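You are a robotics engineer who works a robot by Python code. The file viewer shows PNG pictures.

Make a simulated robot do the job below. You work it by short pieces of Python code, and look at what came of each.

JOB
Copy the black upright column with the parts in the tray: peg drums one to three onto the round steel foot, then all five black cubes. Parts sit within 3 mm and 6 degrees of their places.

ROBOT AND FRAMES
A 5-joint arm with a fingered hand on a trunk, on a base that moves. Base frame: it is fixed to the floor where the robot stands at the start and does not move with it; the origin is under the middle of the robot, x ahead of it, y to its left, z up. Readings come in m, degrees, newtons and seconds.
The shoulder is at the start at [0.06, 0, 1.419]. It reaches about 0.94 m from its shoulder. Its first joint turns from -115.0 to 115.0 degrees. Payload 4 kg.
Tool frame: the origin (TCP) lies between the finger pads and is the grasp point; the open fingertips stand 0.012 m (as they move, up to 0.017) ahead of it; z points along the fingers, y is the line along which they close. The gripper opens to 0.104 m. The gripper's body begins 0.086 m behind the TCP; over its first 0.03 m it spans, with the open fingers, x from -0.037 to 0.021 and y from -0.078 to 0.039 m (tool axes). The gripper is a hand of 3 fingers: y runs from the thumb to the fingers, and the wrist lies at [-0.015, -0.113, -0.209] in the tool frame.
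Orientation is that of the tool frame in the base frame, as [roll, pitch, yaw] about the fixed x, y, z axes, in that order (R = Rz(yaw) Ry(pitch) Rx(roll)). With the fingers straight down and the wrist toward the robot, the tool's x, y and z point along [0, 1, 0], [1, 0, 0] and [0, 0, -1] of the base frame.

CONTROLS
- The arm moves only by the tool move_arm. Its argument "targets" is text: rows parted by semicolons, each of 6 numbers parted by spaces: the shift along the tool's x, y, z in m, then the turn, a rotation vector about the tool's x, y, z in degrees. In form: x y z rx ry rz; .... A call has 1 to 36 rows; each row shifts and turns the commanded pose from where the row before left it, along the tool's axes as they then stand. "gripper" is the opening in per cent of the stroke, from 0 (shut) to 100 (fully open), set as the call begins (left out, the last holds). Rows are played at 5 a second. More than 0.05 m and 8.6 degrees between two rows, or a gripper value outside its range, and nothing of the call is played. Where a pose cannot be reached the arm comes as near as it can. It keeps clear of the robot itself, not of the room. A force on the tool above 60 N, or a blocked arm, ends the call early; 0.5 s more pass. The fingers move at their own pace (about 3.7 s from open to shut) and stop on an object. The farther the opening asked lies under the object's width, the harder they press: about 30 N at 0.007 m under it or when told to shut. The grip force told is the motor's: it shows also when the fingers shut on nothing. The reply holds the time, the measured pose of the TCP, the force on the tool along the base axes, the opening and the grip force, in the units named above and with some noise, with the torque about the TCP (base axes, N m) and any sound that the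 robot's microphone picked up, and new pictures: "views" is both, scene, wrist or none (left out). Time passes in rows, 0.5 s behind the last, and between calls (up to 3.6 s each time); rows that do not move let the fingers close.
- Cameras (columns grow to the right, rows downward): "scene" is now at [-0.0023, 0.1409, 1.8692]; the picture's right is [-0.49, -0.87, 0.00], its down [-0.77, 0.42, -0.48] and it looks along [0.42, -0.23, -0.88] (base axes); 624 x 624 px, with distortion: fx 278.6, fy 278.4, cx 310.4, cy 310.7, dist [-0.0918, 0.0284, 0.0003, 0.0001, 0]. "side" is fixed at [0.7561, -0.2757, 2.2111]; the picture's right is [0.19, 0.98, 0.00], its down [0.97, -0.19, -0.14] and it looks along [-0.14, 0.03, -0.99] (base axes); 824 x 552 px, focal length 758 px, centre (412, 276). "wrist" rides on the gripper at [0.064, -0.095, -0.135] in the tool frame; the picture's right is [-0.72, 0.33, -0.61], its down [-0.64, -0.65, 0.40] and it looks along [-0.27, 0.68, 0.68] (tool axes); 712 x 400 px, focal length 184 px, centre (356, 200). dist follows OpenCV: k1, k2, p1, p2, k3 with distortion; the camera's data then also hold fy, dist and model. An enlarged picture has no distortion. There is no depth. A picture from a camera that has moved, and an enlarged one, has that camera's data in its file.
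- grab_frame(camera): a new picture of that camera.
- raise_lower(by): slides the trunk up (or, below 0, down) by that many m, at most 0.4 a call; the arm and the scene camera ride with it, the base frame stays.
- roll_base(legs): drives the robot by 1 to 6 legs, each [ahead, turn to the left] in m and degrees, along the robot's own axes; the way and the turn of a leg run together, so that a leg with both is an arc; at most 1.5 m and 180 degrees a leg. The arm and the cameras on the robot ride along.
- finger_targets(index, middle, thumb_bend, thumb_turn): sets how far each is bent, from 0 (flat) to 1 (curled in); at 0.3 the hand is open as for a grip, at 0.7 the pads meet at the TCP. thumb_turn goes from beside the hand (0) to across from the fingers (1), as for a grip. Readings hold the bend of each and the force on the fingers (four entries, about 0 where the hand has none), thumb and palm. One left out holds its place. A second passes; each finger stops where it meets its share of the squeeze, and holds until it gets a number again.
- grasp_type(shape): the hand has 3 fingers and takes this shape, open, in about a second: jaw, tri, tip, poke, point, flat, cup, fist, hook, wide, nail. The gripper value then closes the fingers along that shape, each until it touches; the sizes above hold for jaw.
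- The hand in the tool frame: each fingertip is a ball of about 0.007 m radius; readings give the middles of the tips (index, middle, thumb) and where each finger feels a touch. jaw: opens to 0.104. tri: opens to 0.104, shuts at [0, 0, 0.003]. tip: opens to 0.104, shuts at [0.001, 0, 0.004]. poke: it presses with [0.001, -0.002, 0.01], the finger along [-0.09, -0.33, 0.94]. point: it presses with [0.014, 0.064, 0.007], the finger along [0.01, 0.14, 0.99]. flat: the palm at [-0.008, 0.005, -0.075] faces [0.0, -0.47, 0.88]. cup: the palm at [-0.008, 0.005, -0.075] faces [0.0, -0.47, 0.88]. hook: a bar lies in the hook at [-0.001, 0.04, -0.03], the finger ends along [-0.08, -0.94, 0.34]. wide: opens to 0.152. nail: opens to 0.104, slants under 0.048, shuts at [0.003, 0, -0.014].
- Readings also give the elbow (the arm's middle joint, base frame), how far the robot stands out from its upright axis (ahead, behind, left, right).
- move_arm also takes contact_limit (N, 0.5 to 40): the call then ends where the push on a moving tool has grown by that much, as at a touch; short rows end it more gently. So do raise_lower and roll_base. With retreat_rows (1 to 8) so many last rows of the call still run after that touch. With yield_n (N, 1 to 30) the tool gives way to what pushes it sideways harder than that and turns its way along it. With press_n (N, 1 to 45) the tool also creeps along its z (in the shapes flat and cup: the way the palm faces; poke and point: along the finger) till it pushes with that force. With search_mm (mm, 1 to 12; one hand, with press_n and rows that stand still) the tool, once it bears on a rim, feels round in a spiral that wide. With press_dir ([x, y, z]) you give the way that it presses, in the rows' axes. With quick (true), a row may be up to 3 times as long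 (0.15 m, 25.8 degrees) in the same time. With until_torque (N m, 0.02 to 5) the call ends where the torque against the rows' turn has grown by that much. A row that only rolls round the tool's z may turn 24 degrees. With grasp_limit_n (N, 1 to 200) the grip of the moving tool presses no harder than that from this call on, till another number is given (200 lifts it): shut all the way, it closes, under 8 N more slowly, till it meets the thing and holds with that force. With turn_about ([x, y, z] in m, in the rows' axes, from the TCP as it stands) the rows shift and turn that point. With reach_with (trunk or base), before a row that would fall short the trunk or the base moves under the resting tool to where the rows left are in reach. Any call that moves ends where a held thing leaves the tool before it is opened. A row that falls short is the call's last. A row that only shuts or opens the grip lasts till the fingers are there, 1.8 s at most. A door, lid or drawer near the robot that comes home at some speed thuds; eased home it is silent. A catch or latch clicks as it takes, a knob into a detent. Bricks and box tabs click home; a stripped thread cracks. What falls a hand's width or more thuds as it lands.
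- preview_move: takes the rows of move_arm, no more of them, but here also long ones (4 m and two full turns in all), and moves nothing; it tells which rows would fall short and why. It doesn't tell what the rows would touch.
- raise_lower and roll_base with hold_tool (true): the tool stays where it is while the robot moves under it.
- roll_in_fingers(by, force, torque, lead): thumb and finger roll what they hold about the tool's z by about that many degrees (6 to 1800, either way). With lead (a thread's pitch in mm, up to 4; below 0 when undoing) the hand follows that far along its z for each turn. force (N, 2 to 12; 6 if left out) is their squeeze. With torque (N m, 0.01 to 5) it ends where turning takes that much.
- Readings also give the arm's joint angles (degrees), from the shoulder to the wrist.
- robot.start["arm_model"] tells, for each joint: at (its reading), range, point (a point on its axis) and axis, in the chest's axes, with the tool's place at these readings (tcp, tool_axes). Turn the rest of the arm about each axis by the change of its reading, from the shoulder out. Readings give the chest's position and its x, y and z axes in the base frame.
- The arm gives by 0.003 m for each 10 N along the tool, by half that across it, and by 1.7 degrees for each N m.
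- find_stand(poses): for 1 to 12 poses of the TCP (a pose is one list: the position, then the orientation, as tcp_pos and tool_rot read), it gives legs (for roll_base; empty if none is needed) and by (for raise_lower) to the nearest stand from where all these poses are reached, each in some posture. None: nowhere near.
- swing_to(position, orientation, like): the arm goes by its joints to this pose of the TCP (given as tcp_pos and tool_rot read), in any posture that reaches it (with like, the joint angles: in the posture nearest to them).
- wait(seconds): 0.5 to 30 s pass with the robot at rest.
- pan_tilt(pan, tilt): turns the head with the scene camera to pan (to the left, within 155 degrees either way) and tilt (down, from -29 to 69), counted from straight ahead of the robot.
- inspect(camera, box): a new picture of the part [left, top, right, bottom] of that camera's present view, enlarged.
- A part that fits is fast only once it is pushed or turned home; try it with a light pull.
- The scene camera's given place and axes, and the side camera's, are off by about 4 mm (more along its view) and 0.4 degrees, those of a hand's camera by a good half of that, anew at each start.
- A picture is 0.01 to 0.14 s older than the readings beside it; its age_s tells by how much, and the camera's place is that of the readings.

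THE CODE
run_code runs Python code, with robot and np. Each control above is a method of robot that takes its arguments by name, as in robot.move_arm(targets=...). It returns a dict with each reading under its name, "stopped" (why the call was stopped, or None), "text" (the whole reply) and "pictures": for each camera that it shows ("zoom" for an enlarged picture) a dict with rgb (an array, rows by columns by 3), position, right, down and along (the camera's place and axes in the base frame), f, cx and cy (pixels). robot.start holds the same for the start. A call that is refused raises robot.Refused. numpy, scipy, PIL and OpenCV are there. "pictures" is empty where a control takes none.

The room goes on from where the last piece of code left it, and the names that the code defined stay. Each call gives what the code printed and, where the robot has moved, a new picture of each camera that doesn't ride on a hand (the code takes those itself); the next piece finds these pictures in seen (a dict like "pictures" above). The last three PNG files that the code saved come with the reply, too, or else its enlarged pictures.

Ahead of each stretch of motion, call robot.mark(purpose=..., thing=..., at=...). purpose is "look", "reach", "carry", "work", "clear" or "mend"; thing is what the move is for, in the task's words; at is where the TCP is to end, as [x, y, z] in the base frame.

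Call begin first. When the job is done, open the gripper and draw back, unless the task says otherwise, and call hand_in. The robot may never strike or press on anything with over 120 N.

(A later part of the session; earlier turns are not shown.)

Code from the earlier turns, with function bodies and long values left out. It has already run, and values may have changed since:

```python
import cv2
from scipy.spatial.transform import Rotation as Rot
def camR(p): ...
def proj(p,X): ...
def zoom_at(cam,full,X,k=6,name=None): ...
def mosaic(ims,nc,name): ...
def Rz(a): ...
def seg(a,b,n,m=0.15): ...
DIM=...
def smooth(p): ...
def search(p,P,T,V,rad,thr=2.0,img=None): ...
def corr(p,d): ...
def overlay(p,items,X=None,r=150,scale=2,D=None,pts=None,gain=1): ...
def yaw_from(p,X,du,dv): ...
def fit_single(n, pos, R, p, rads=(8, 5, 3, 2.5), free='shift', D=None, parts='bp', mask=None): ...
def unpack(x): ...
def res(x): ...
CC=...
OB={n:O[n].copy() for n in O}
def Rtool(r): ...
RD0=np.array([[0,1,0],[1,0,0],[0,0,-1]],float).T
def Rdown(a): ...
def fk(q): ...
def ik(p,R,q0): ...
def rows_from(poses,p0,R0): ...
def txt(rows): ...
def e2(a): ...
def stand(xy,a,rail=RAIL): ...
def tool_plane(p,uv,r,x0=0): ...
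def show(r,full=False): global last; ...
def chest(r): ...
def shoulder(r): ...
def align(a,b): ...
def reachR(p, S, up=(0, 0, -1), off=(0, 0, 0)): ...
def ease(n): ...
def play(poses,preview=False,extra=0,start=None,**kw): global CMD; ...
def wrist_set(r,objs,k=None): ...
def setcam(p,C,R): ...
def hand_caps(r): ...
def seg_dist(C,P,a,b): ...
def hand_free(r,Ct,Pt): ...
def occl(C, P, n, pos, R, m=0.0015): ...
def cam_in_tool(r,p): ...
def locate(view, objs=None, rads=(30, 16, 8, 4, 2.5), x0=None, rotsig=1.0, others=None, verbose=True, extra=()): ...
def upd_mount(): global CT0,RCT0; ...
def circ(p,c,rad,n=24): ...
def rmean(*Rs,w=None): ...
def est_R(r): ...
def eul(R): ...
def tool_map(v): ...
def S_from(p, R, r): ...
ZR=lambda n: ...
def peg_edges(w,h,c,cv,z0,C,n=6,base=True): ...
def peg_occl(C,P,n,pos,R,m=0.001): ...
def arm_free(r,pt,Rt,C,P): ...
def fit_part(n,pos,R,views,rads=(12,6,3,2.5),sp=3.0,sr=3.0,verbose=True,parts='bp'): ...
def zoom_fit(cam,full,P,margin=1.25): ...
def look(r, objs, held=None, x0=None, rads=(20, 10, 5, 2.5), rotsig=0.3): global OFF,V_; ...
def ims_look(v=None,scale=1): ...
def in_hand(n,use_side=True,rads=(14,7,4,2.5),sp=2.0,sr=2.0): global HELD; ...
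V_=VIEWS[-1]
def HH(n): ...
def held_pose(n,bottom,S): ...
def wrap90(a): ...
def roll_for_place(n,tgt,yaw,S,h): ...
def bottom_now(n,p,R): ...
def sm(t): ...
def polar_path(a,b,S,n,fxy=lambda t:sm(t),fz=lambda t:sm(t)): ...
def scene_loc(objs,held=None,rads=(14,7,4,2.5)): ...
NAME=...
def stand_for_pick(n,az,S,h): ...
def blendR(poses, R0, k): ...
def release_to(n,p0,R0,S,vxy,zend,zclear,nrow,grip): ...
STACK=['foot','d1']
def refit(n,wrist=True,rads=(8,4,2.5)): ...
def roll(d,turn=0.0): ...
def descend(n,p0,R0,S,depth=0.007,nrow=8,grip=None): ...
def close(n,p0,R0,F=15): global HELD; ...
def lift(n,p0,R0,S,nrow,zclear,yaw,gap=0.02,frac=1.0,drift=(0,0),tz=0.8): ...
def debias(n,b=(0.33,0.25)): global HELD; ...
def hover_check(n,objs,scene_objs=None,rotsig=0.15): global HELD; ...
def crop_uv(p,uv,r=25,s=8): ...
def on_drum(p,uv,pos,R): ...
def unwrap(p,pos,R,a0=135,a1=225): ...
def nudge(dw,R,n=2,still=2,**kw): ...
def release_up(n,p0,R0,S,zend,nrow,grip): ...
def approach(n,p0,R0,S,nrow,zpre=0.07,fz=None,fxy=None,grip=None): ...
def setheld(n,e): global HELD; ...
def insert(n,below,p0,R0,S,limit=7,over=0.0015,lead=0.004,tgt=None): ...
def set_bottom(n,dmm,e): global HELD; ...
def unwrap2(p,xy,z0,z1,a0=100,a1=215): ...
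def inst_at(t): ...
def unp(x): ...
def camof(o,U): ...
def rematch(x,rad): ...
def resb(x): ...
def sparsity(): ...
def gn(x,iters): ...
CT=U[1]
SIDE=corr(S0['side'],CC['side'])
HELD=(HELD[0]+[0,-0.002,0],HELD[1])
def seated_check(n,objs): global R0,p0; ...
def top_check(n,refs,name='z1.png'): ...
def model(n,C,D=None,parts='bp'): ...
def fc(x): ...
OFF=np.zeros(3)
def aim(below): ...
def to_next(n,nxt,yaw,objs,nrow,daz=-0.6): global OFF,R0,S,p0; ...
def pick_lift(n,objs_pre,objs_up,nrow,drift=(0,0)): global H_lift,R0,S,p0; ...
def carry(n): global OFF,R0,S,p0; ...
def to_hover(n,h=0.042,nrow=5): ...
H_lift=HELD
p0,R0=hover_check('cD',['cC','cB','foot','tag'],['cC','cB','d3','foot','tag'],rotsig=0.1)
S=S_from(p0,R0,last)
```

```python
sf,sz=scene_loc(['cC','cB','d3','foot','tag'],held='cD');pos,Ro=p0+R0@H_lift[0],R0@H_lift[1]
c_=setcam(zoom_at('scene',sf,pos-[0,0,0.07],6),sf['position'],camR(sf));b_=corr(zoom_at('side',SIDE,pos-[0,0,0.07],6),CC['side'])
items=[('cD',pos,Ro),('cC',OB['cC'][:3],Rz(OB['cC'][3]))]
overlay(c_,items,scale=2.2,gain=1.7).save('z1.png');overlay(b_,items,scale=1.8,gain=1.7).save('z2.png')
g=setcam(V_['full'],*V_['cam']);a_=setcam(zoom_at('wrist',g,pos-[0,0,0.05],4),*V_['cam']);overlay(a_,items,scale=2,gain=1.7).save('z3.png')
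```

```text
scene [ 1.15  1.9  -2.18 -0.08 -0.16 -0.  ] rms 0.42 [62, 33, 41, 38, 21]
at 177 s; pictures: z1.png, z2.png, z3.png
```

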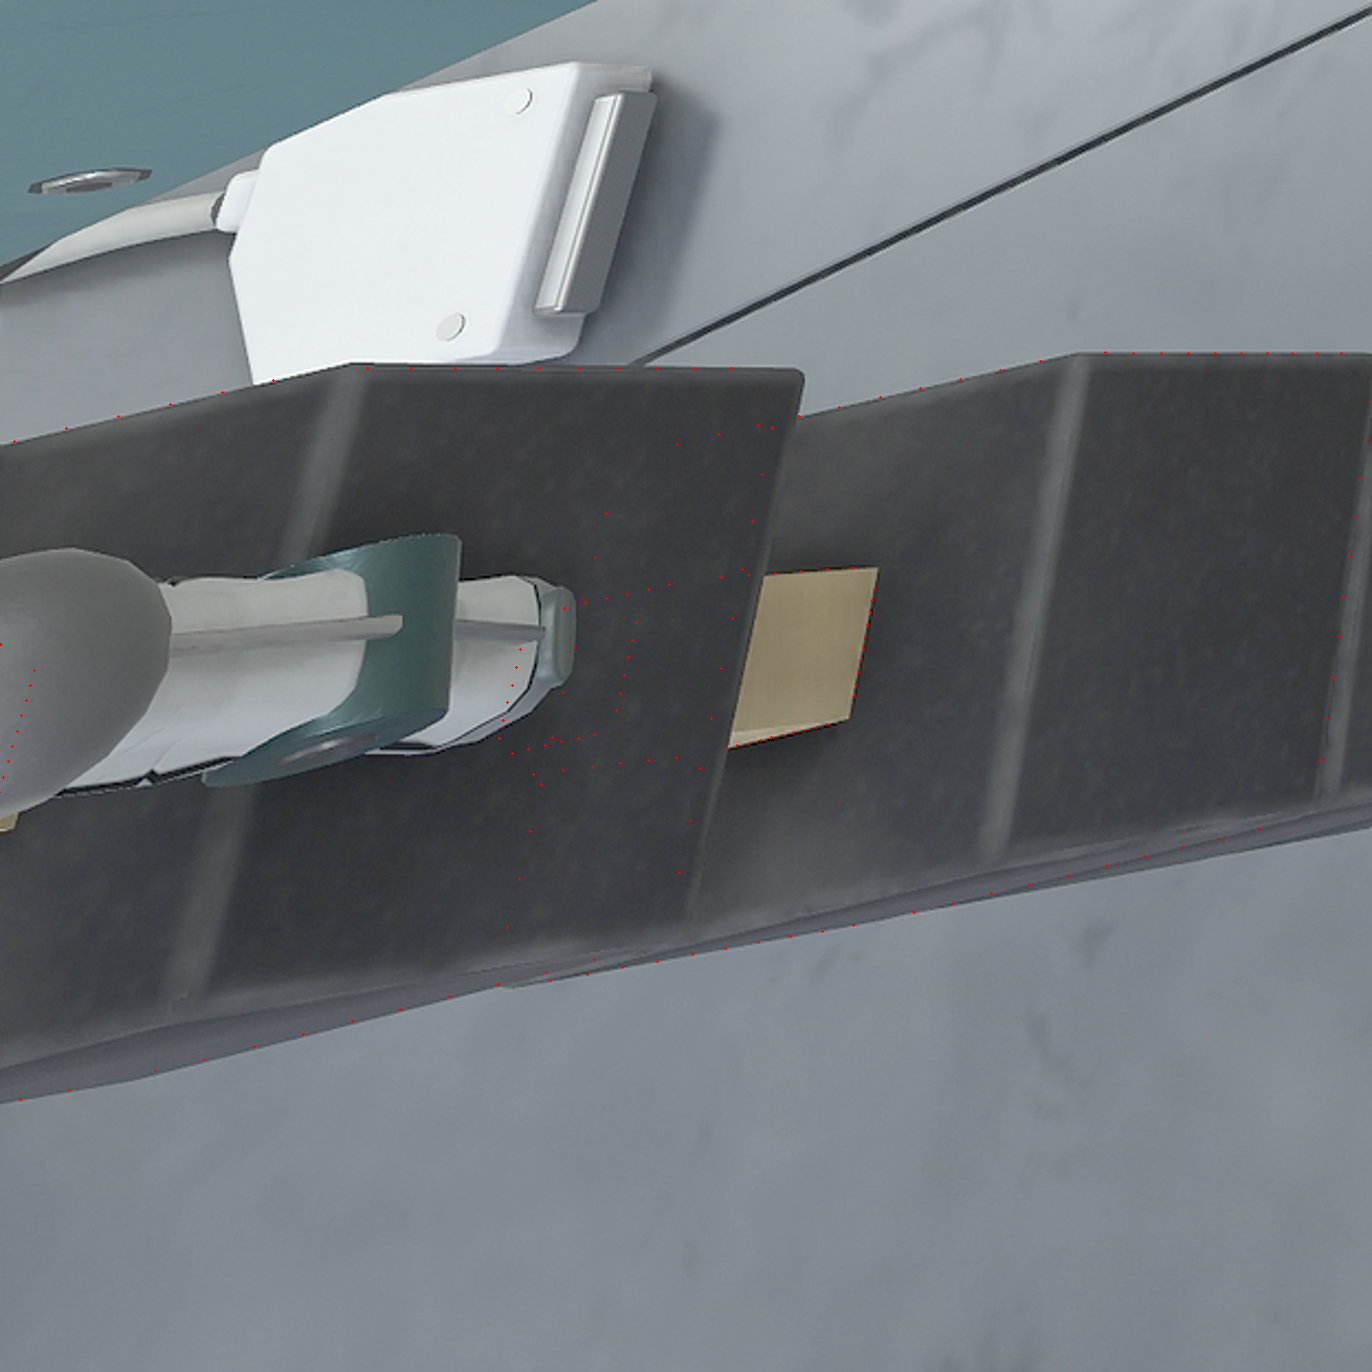

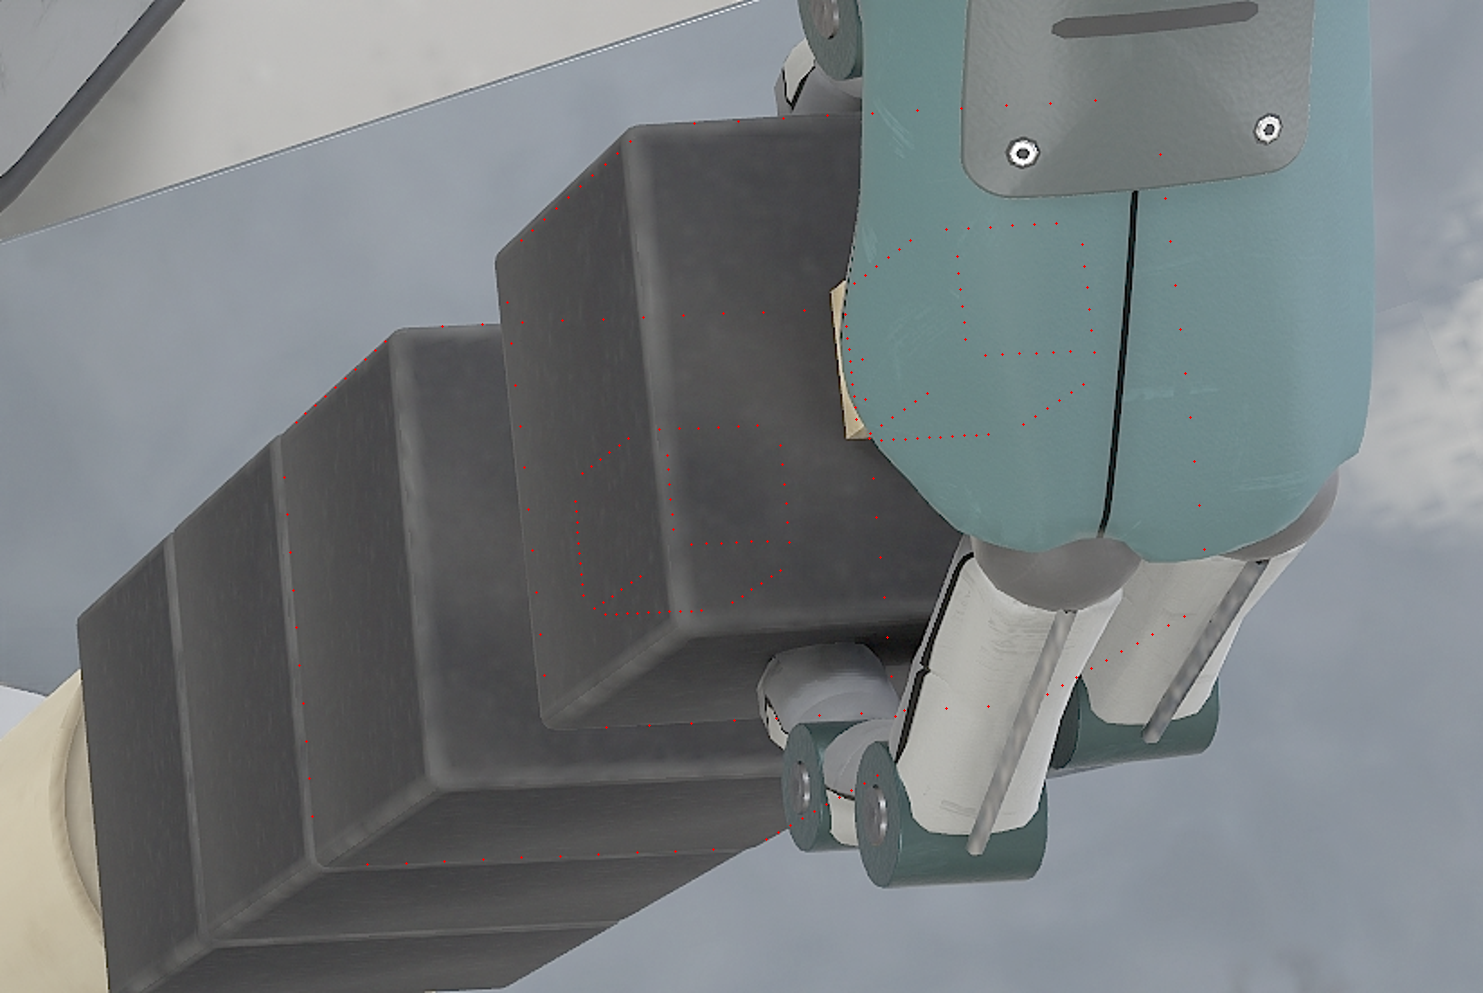

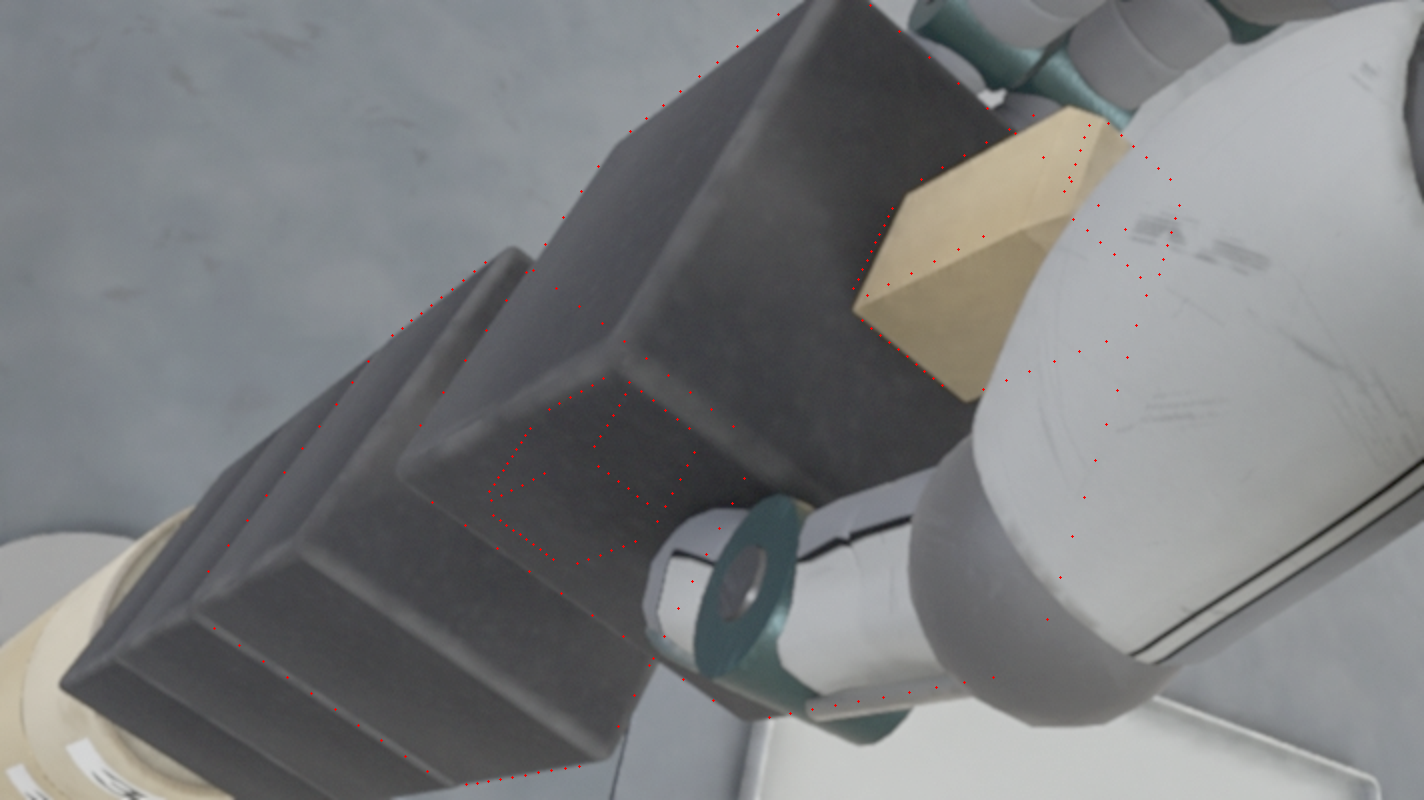

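```python
r=V_['r']
def teal_free(p):
    a=np.asarray(p['rgb']).astype(float);m=((a[...,1]-a[...,0])>14)&((a[...,1]+1)/(a[...,0]+1)>1.3)
    m=cv2.dilate(m.astype(np.uint8),np.ones((7,7),np.uint8))>0
    def f(P):
        uv=np.round(proj(p,P)).astype(int);u=np.clip(uv[:,0],0,m.shape[1]-1);v=np.clip(uv[:,1],0,m.shape[0]-1);return ~m[v,u]
    return f
def two_view(n,pos,Ro,b_,c_,rads=(14,8,4,2.5)):
    tb,tc=teal_free(b_),teal_free(c_);r=V_['r']
    vb=(b_,lambda P:arm_free(r,p0,R0,b_['position'],P)&tb(P));vc=(c_,lambda P:hand_free(r,R0.T@(c_['position']-p0),(P-p0)@R0)&tc(P))
    pp,RR=fit_part(n,pos,Ro,[vb,vc],rads=rads,sp=4,sr=1.0);print(((pp-RR[:,2]*HH(n)-OB[STACK[-1]][:3])*1e3).round(2),eul(RR).round(2),'in tool',(R0.T@(pp-p0)*1e3).round(2),eul(RD0@R0.T@RR).round(2));return pp,RR
pp,RR=two_view('cD',pos,Ro,b_,c_);pp,RR=two_view('cD',pos+np.array([-0.4,-0.2,-2.2])*1e-3,Ro,b_,c_,rads=(5,3,2.5))
items=[('cD',pp,RR),('cC',OB['cC'][:3],Rz(OB['cC'][3]))]
overlay(c_,items,scale=2.2,gain=1.7).save('z1.png');overlay(b_,items,scale=1.8,gain=1.7).save('z2.png')
```

```text
cD change [-1.02 -0.43 -2.55  0.3  -0.55 -0.27] sd [0.14 0.07 0.11 0.12 0.21 0.16] rms 0.61 [33, 37]
[ 0.88  1.49 40.93] [ 0.49 -0.52 -7.81] in tool [-1.34 -1.34 -7.09] [-1.03 -0.32 -1.56]
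cD change [-0.74 -0.2  -0.23  0.58 -0.64  0.09] sd [0.15 0.07 0.12 0.1  0.22 0.15] rms 0.60 [33, 38]
[ 0.85  1.81 41.05] [ 0.79 -0.57 -7.45] in tool [-1.32 -1.46 -7.2 ] [-0.74 -0.36 -1.2 ]
at 177 s; pictures: z1.png, z2.png
```

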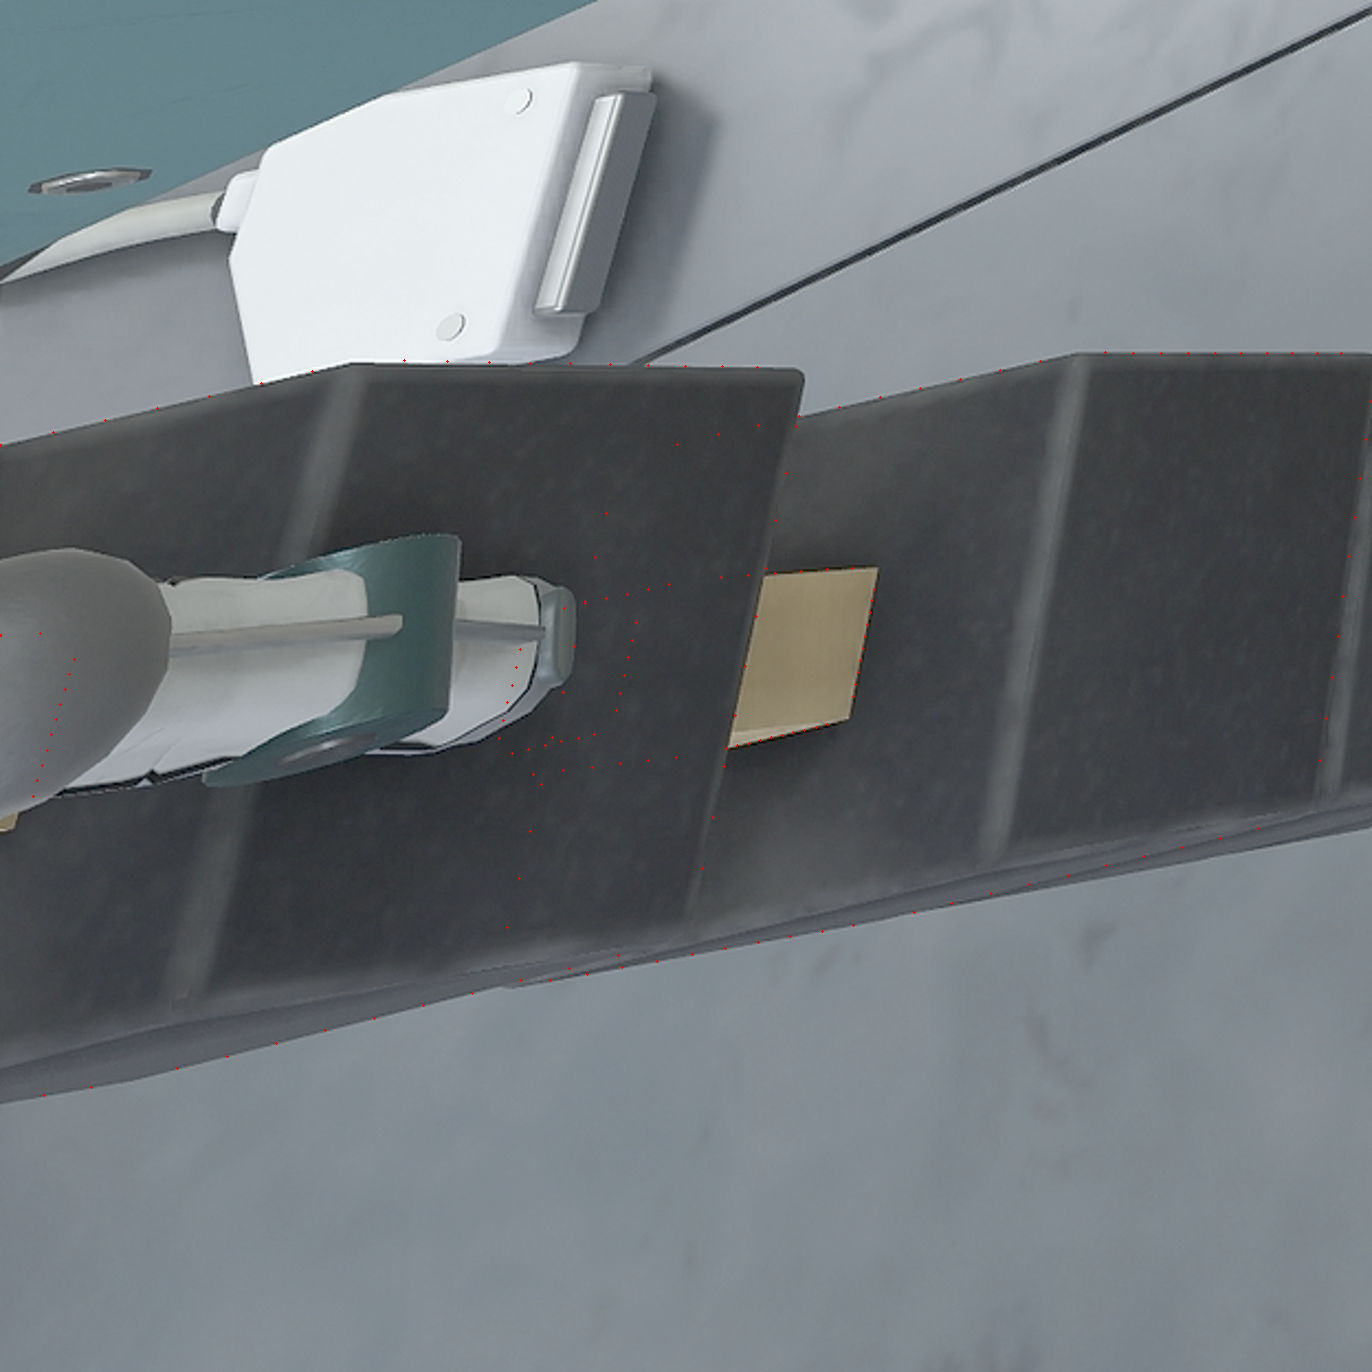

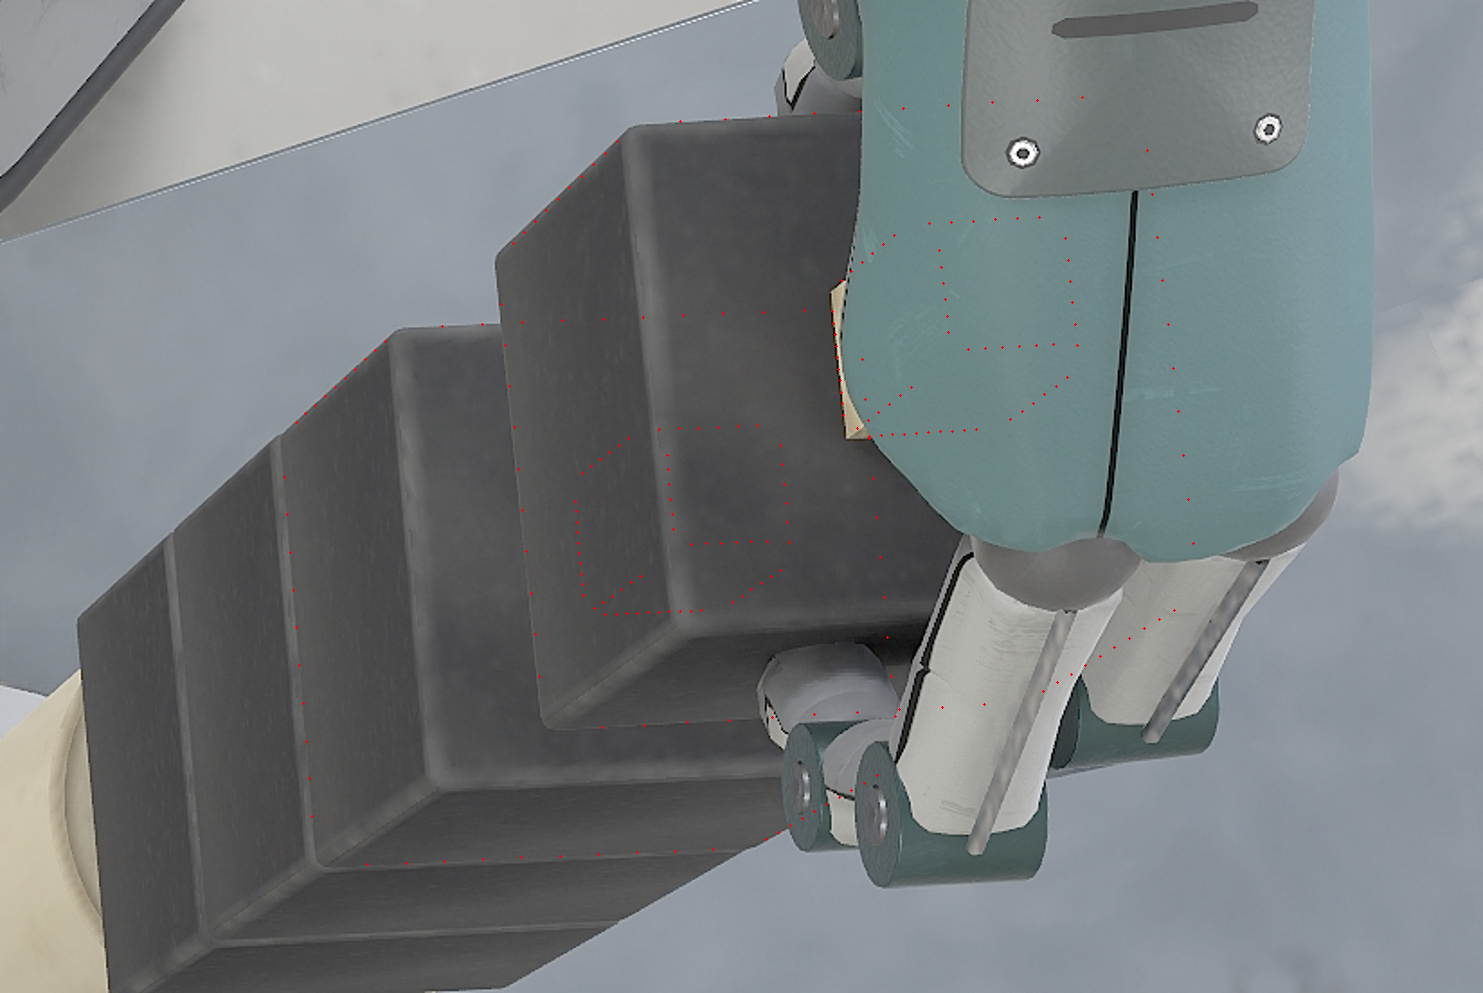

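```python
def insert_straight(n,dmm,limit=6,over=0.0016,bias=(0,0)):
    below=STACK[-1];dxy=(aim(below)-OB[below][:3])[:2]-np.array(dmm[:2])*1e-3+np.array(bias)*1e-3;h0=dmm[2]*1e-3
    hs=list(np.linspace(h0,0.0355,4)[1:])+[0.0333,0.031,0.0285,0.026,0.022,0.0175,0.013,0.009,0.0055,0.003,0.001,-over/2,-over]
    poses=[(p0+np.r_[dxy*min(1,(i+1)/2),hh-h0],R0) for i,hh in enumerate(hs)];z0=last['tcp_pos'][2]
    robot.mark(purpose='carry',thing=NAME[n],at=[float(v) for v in poses[-1][0]-OFF])
    r=show(play(poses,start=(p0,R0),contact_limit=limit,views='wrist'));print('went down',z0-r['tcp_pos'][2],'of',h0);return r
set_bottom('cD',[0.9,1.42,41.5],[-1.15,-0.1,-1.3])
r=insert_straight('cD',[0.9,1.42,41.5]);HELD=H_lift
seated_check('cD',['cC','cB','foot','tag'])
```

```text
{'t': 179.9, 'stopped': None, 'tcp_pos': [0.6069, 0.0597, 1.2573], 'tool_rot': [179.5, -1.5, 83.7], 'ft_force': [0.1, 1.1, 2.5], 'wrist_torque': [-0.02, -0.01, 0.02], 'opening': 0.0526, 'finger_force': 15.1}
went down 0.04159999999999986 of 0.0415
map-reading offset [ 1.19 -0.26 -0.44 -0.09  0.07  0.03] rms 0.55 150
tool in map [0.6086 0.0589 1.2574] [179.7   -1.38  83.67] OFF [ 1.7 -0.8  0.1]
bottom - top (as held) [ 0.2216 -0.1602  1.4441]
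cD change [ 0.74 -0.92 -0.48  1.08  0.95  0.19] sd [0.18 0.1  0.18 0.14 0.23 0.22] rms 0.62 [50, 23]
held: in tool [-1.6  0.5 -9.2] rot in tool [-0.45  1.29 -1.13] | world [0.6088 0.0571 1.2665] [ 0.93  1.02 -7.43]
bottom - top [-0.041   0.0471  0.9833]
at 180 s; pictures: scene, side, z2.png, z3.png
```

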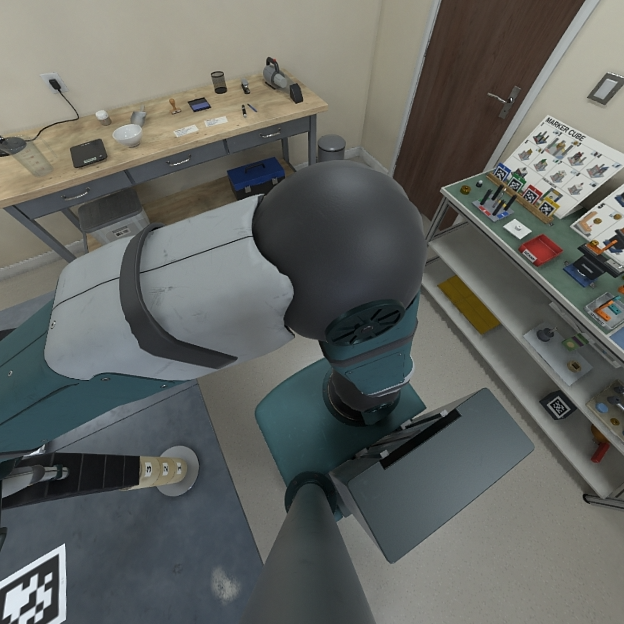

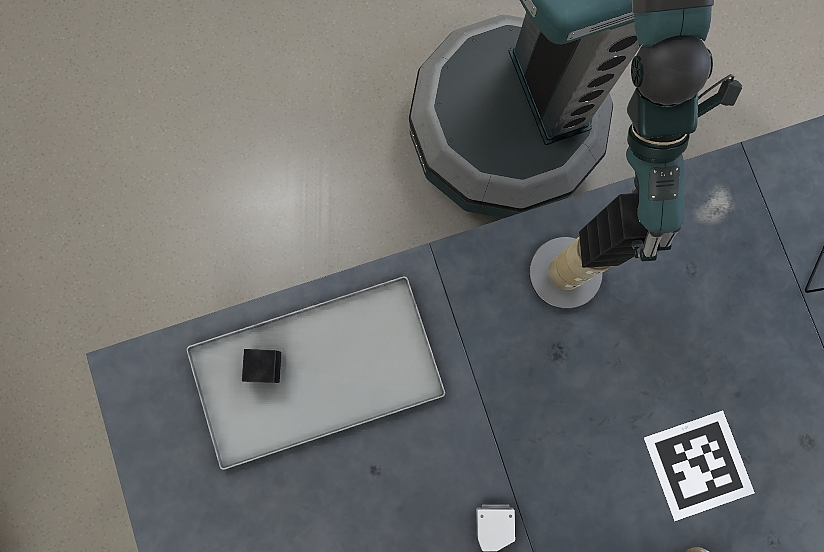

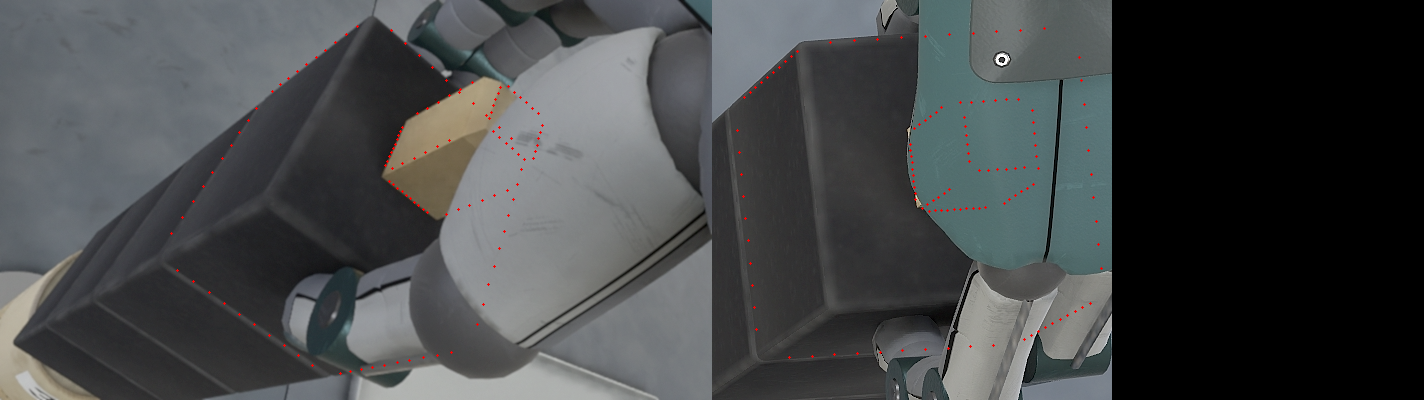

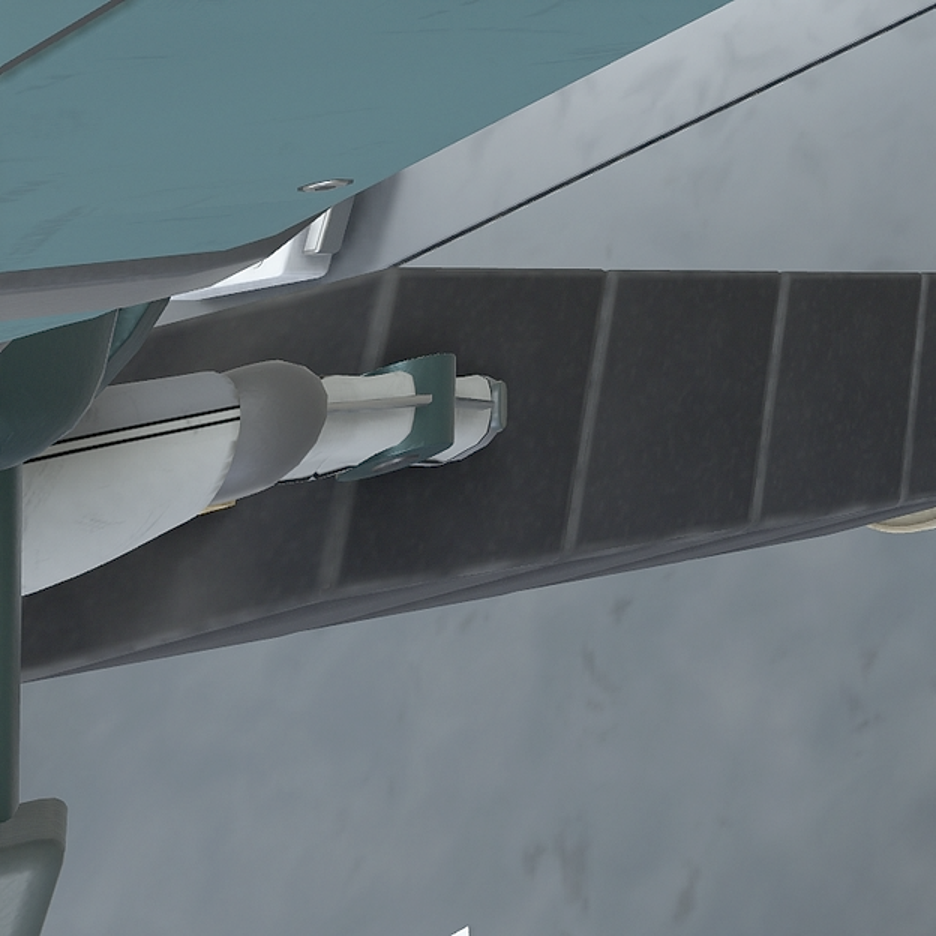

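```python
pp,RR,ic=refit('cE',wrist=False);OB['cE']=np.r_[pp,eul(RR)[2]]
to_next('cD','cE',-7.5,['cE'],17,daz=-0.3)
```

```text
cE change [ 0.07  0.    0.01  0.02 -0.    0.15] sd [0.06 0.08 0.1  0.06 0.06 0.16] rms 0.20 [60]
cE rel. foot [  68.47 -599.33   51.75] [  0.02   0.   -13.14]
{'t': 182.5, 'stopped': None, 'tcp_pos': [0.6082, 0.0593, 1.3332], 'tool_rot': [-180.0, -0.1, 85.8], 'ft_force': [-0.6, -0.3, 0.1], 'wrist_torque': [0.0, -0.02, 0.01], 'opening': 0.0821, 'finger_force': 0.1}
{'t': 185.8, 'stopped': None, 'tcp_pos': [0.6824, -0.457, 1.3328], 'tool_rot': [-180.0, -0.1, 85.1], 'ft_force': [0.7, 0.3, -0.1], 'wrist_torque': [0.04, 0.01, 0.0], 'opening': 0.0821, 'finger_force': 0.1}
asked 0.5202 rolled 0.5129 side -0.0023 [0.1428, -0.365, -82.2]
map-reading offset [-1.82 -0.91  3.17  0.    0.    0.  ] rms 0.10 63
tool in map [ 0.6806 -0.4579  1.336 ] [-179.98   -0.11   85.1 ] OFF [-1.8 -0.9  3.2]
azimuth at the cube -13.587701692682145 -13.13525489875163
cD change [-0.67 -0.09  0.02 -0.01 -0.02  0.75] sd [0.04 0.05 0.1  0.05 0.05 0.15] rms 0.48 [121]
cD rel. foot [ -1.05   1.03 495.06] [-0.01 -0.02 -6.75]
{'t': 189.6, 'stopped': None, 'tcp_pos': [0.6797, -0.5411, 0.8792], 'tool_rot': [-179.8, 0.2, 76.4], 'ft_force': [0.3, 0.1, 0.1], 'wrist_torque': [0.01, 0.01, -0.01], 'opening': 0.0822, 'finger_force': 0.1}
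map-reading offset [ 1.59  0.7  -2.81 -0.    0.    0.  ] rms 0.11 45
tool in map [ 0.6795 -0.5413  0.8796] [-179.82    0.16   76.5 ] OFF [-0.2 -0.2  0.4]
at 190 s; pictures: scene, side, z2.png
```

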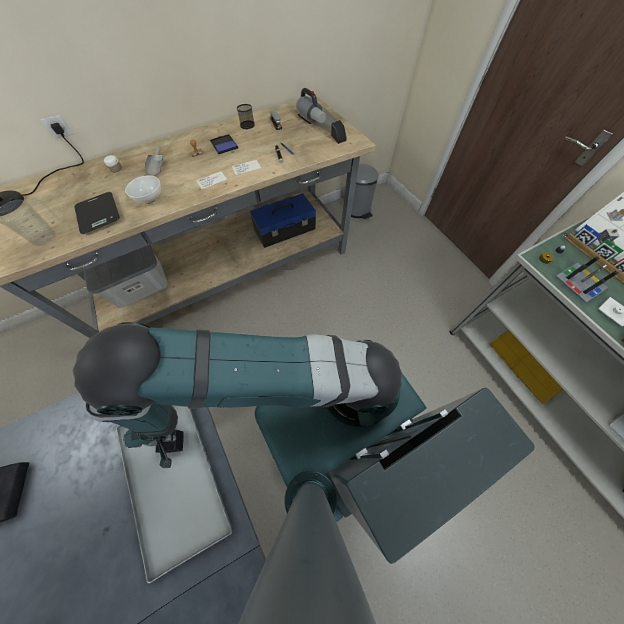

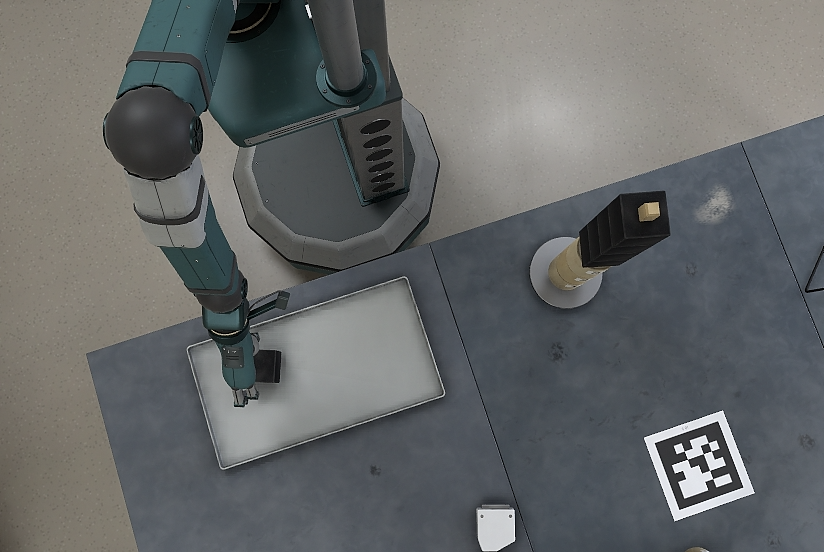

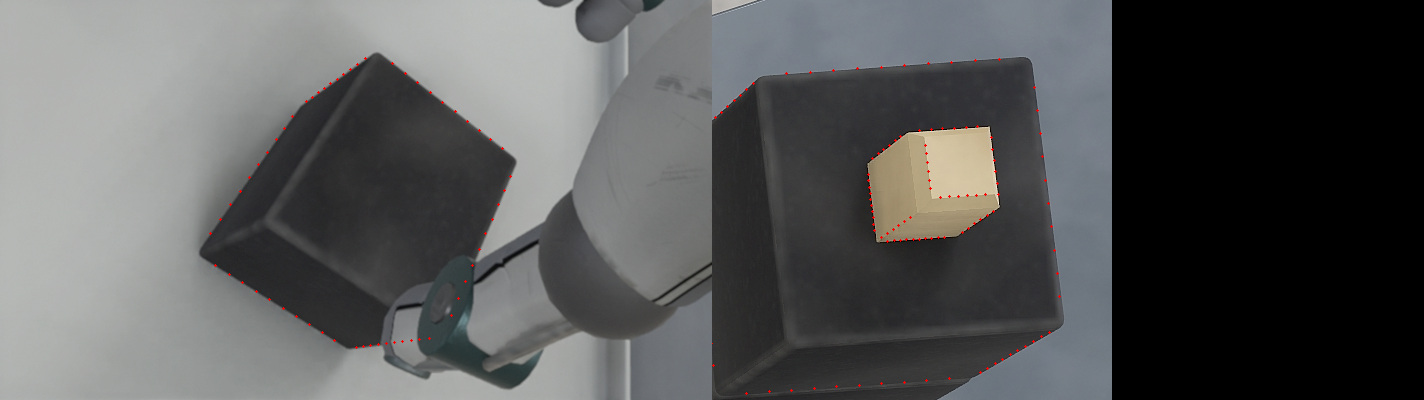

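```python
YT=-7.4
pick_lift('cE',['cE'],['tag'],20)
```

```text
{'t': 191.9, 'stopped': None, 'tcp_pos': [0.6785, -0.5418, 0.8116], 'tool_rot': [179.9, -0.1, 76.1], 'ft_force': [-0.6, 0.4, -1.4], 'wrist_torque': [0.0, 0.0, 0.0], 'opening': 0.0822, 'finger_force': 0.1}
map-reading offset [-0.41  0.25  0.5  -0.    0.    0.  ] rms 0.19 36
tool in map [ 0.6779 -0.5418  0.8125] [179.94  -0.08  76.05] OFF [-0.6  0.   0.9]
part in tool [-0.8 -0.9 -9.9] [-0.08  0.06  0.82]
{'t': 193.9, 'stopped': None, 'tcp_pos': [0.6785, -0.5418, 0.8115], 'tool_rot': [179.9, -0.1, 76.1], 'ft_force': [-0.4, 0.2, 0.3], 'wrist_torque': [0.02, -0.01, 0.01], 'opening': 0.0533, 'finger_force': 15.2}
[9.1, 4.9, 0.0, 0.0, 13.7, 0.0] [[0.0052, 0.0326, 0.0041], [-0.0108, 0.0342, 0.0042], [-0.0005, -0.036, 0.0034]] [[0.006, 0.0292, 0.0035], [-0.0109, 0.029, 0.0034], [-0.0003, -0.0309, 0.0033]]
planned roll -0.5522713129792906 via [ 0.6835 -0.4889  1.3197]
{'t': 198.3, 'stopped': None, 'tcp_pos': [0.6841, -0.4873, 1.3704], 'tool_rot': [179.8, -0.2, 81.7], 'ft_force': [0.2, 0.2, -0.3], 'wrist_torque': [0.01, 0.02, -0.01], 'opening': 0.0534, 'finger_force': 14.6}
map-reading offset [-0.64  0.31 -2.98  0.    0.    0.  ] rms 0.17 40
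tool in map [ 0.6828 -0.487   1.3683] [179.81  -0.22  81.71] OFF [-1.3  0.3 -2.1]
cE change [ 1.13 -1.35 -1.2   0.67 -0.06  1.01] sd [0.11 0.2  0.43 0.26 0.17 0.27] rms 0.62 [26, 23]
held: in tool [-2.   0.4 -8.7] rot in tool [0.6  0.08 1.83] | world [ 0.6829 -0.489   1.377 ] [ 0.82 -0.11 -6.46]
gap over the peg 0.01921486301587013
at 198 s; pictures: scene, side, z1.png
```

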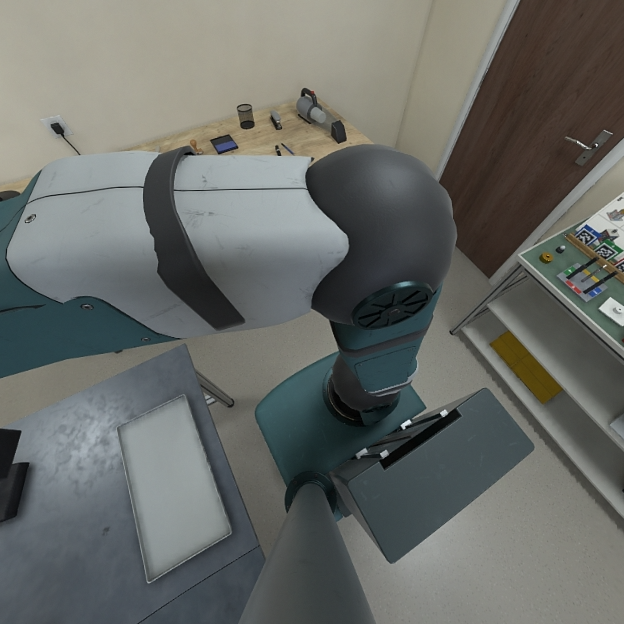

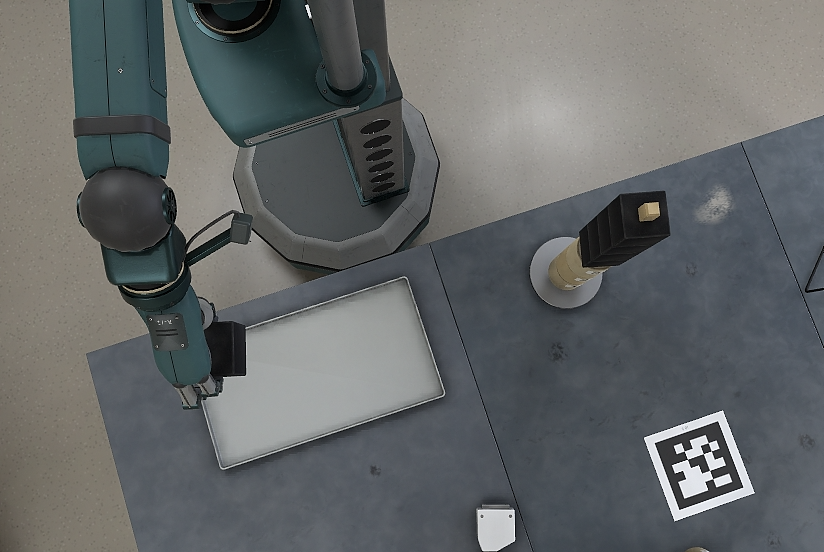

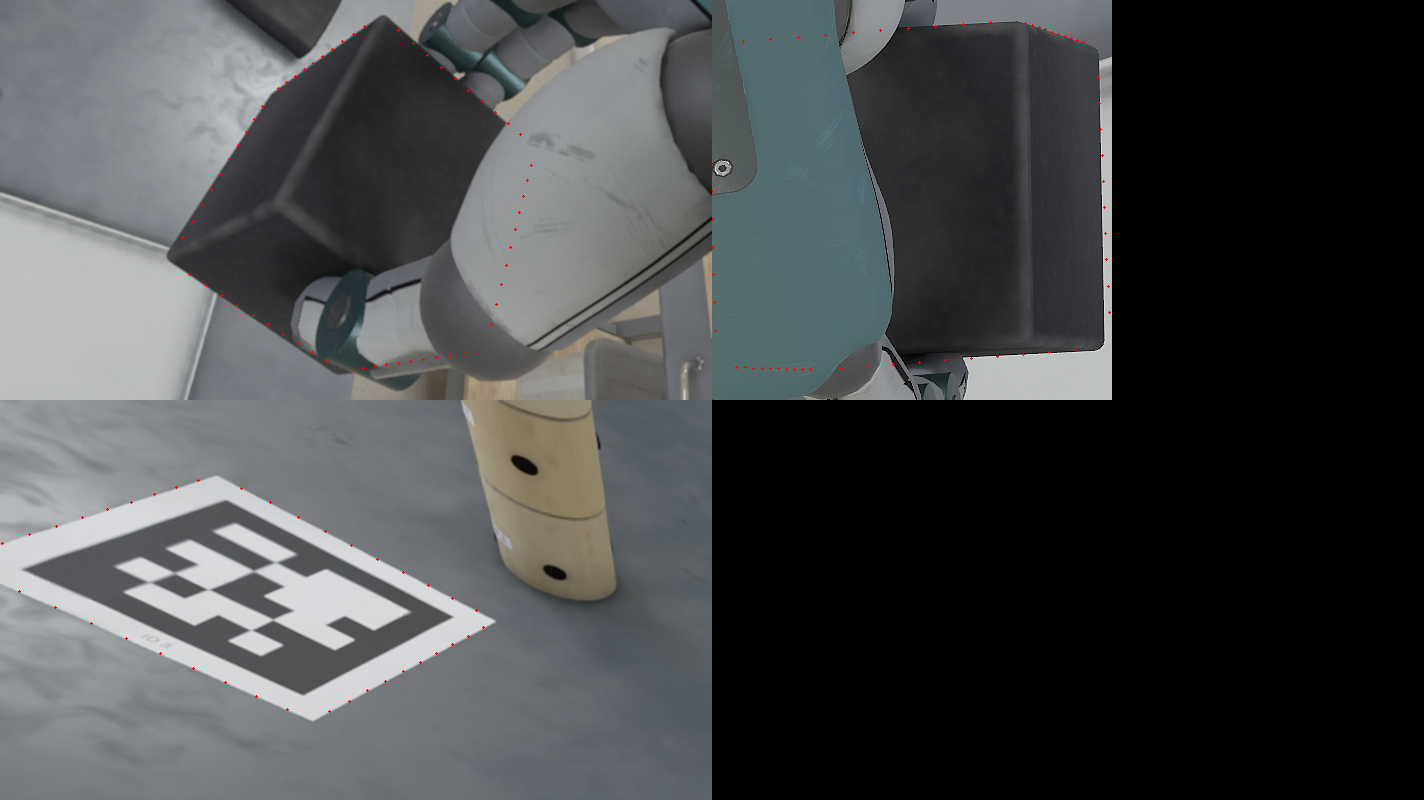

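```python
_,a,b,_=V_['held'];r=V_['r'];Rh=RD0.T@Rz(0.82);pos,Ro=p0+R0@np.array([-0.001,0,-0.0097]),R0@Rh;tb=teal_free(b)
va=(a,lambda P:hand_free(r,CT,(P-p0)@R0));vb=(b,lambda P:arm_free(r,p0,R0,b['position'],P)&tb(P))
for v in (va,vb):
    pp,RR=fit_part('cE',pos,Ro,[v],rads=(16,8,4,2.5),sp=3,sr=1.5);print((R0.T@(pp-p0)*1e3).round(2),eul(RD0@R0.T@RR).round(2))
    if v is va: Hw=(R0.T@(pp-p0),R0.T@RR)
```

```text
cE change [-0.79 -0.    0.47  0.72 -0.02 -0.59] sd [0.3  0.27 0.45 0.3  0.38 0.25] rms 0.22 [31]
[ -1.12  -0.78 -10.18] [0.71 0.08 0.23]
cE change [-0.1  -0.85  0.95  0.4  -0.   -0.44] sd [0.27 0.47 1.62 0.44 0.21 0.24] rms 0.22 [25]
[ -1.85   0.03 -10.65] [0.4  0.05 0.37]
at 198 s; pictures: none, as the robot has not moved
```

```python
HELD=(np.array([-1.15,-0.55,-10.0])*1e-3,RD0.T@Rot.from_euler('xyz',[0.5,0.06,0.3],degrees=True).as_matrix());H_lift=HELD
c,h=chest(last);d=roll_for_place('cE',OB['cD'][:3],YT,shoulder(last),h)
r=roll(d-0.003);OFF=np.zeros(3)
robot.mark(purpose='look',thing='top of the column',at=last['tcp_pos'])
r=show(robot.pan_tilt(pan=50,tilt=55))
p0,R0=look(last,['cD','cC','foot','tag'],held='cE',rotsig=0.1);S=S_from(p0,R0,last)
print('as held',(bottom_now('cE',p0,R0)-OB['cD'][:3])*1e3,eul(R0@HELD[1]),'yaw at goal',eul(held_pose('cE',OB['cD'][:3],S)[1]@HELD[1]))
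sf,sz=scene_loc(['cD','cC','d3','foot','tag'],held='cE',rads=(24,14,7,4,2.5));pos,Ro=p0+R0@HELD[0],R0@HELD[1]
c_=setcam(zoom_at('scene',sf,pos-[0,0,0.07],6),sf['position'],camR(sf));b_=corr(zoom_at('side',SIDE,pos-[0,0,0.07],6),CC['side'])
pp,RR=two_view('cE',pos,Ro,b_,c_)
items=[('cE',pp,RR),('cD',OB['cD'][:3],Rz(OB['cD'][3]))]
overlay(c_,items,scale=2,gain=1.7).save('z1.png');overlay(b_,items,scale=1.6,gain=1.7).save('z2.png');mosaic(ims_look(),2,'z3.png')
```

```text
{'t': 201.3, 'stopped': None, 'tcp_pos': [0.6065, 0.0713, 1.3689], 'tool_rot': [179.8, -0.1, 81.5], 'ft_force': [-0.1, 1.2, -0.2], 'wrist_torque': [-0.02, -0.02, 0.01], 'opening': 0.0534, 'finger_force': 14.7}
asked -0.5595 rolled -0.5655 side 0.0030 [0.0677, 0.1956, -82.2]
{'t': 203.3, 'stopped': None, 'tcp_pos': [0.6063, 0.0698, 1.368], 'tool_rot': [179.8, -0.2, 81.5], 'ft_force': [-0.2, -0.7, 0.1], 'wrist_torque': [0.05, 0.01, 0.02], 'opening': 0.0528, 'finger_force': 14.7}
map-reading offset [-0.16 -0.09  0.55 -0.04  0.03  0.01] rms 0.48 152
tool in map [0.6061 0.0696 1.3686] [179.86  -0.16  81.46] OFF [-0.2 -0.2  0.6]
as held [-1.7725 11.1806 53.0403] [ 0.6576 -0.0795 -8.2364] yaw at goal [ 0.      0.     -8.3818]
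scene [-1.44  1.   -2.39 -0.1  -0.12  0.04] rms 0.49 [73, 38, 40, 34, 40]
cE change [-1.1   0.17 -1.92  0.12 -0.12  0.91] sd [0.11 0.14 0.15 0.18 0.2  0.17] rms 0.51 [27, 46]
[-2.76 11.48 51.12] [ 0.79 -0.19 -7.32] in tool [-1.15 -1.67 -8.08] [ 0.63 -0.04  1.21]
at 203 s; pictures: scene, side, z1.png, z2.png, z3.png
```

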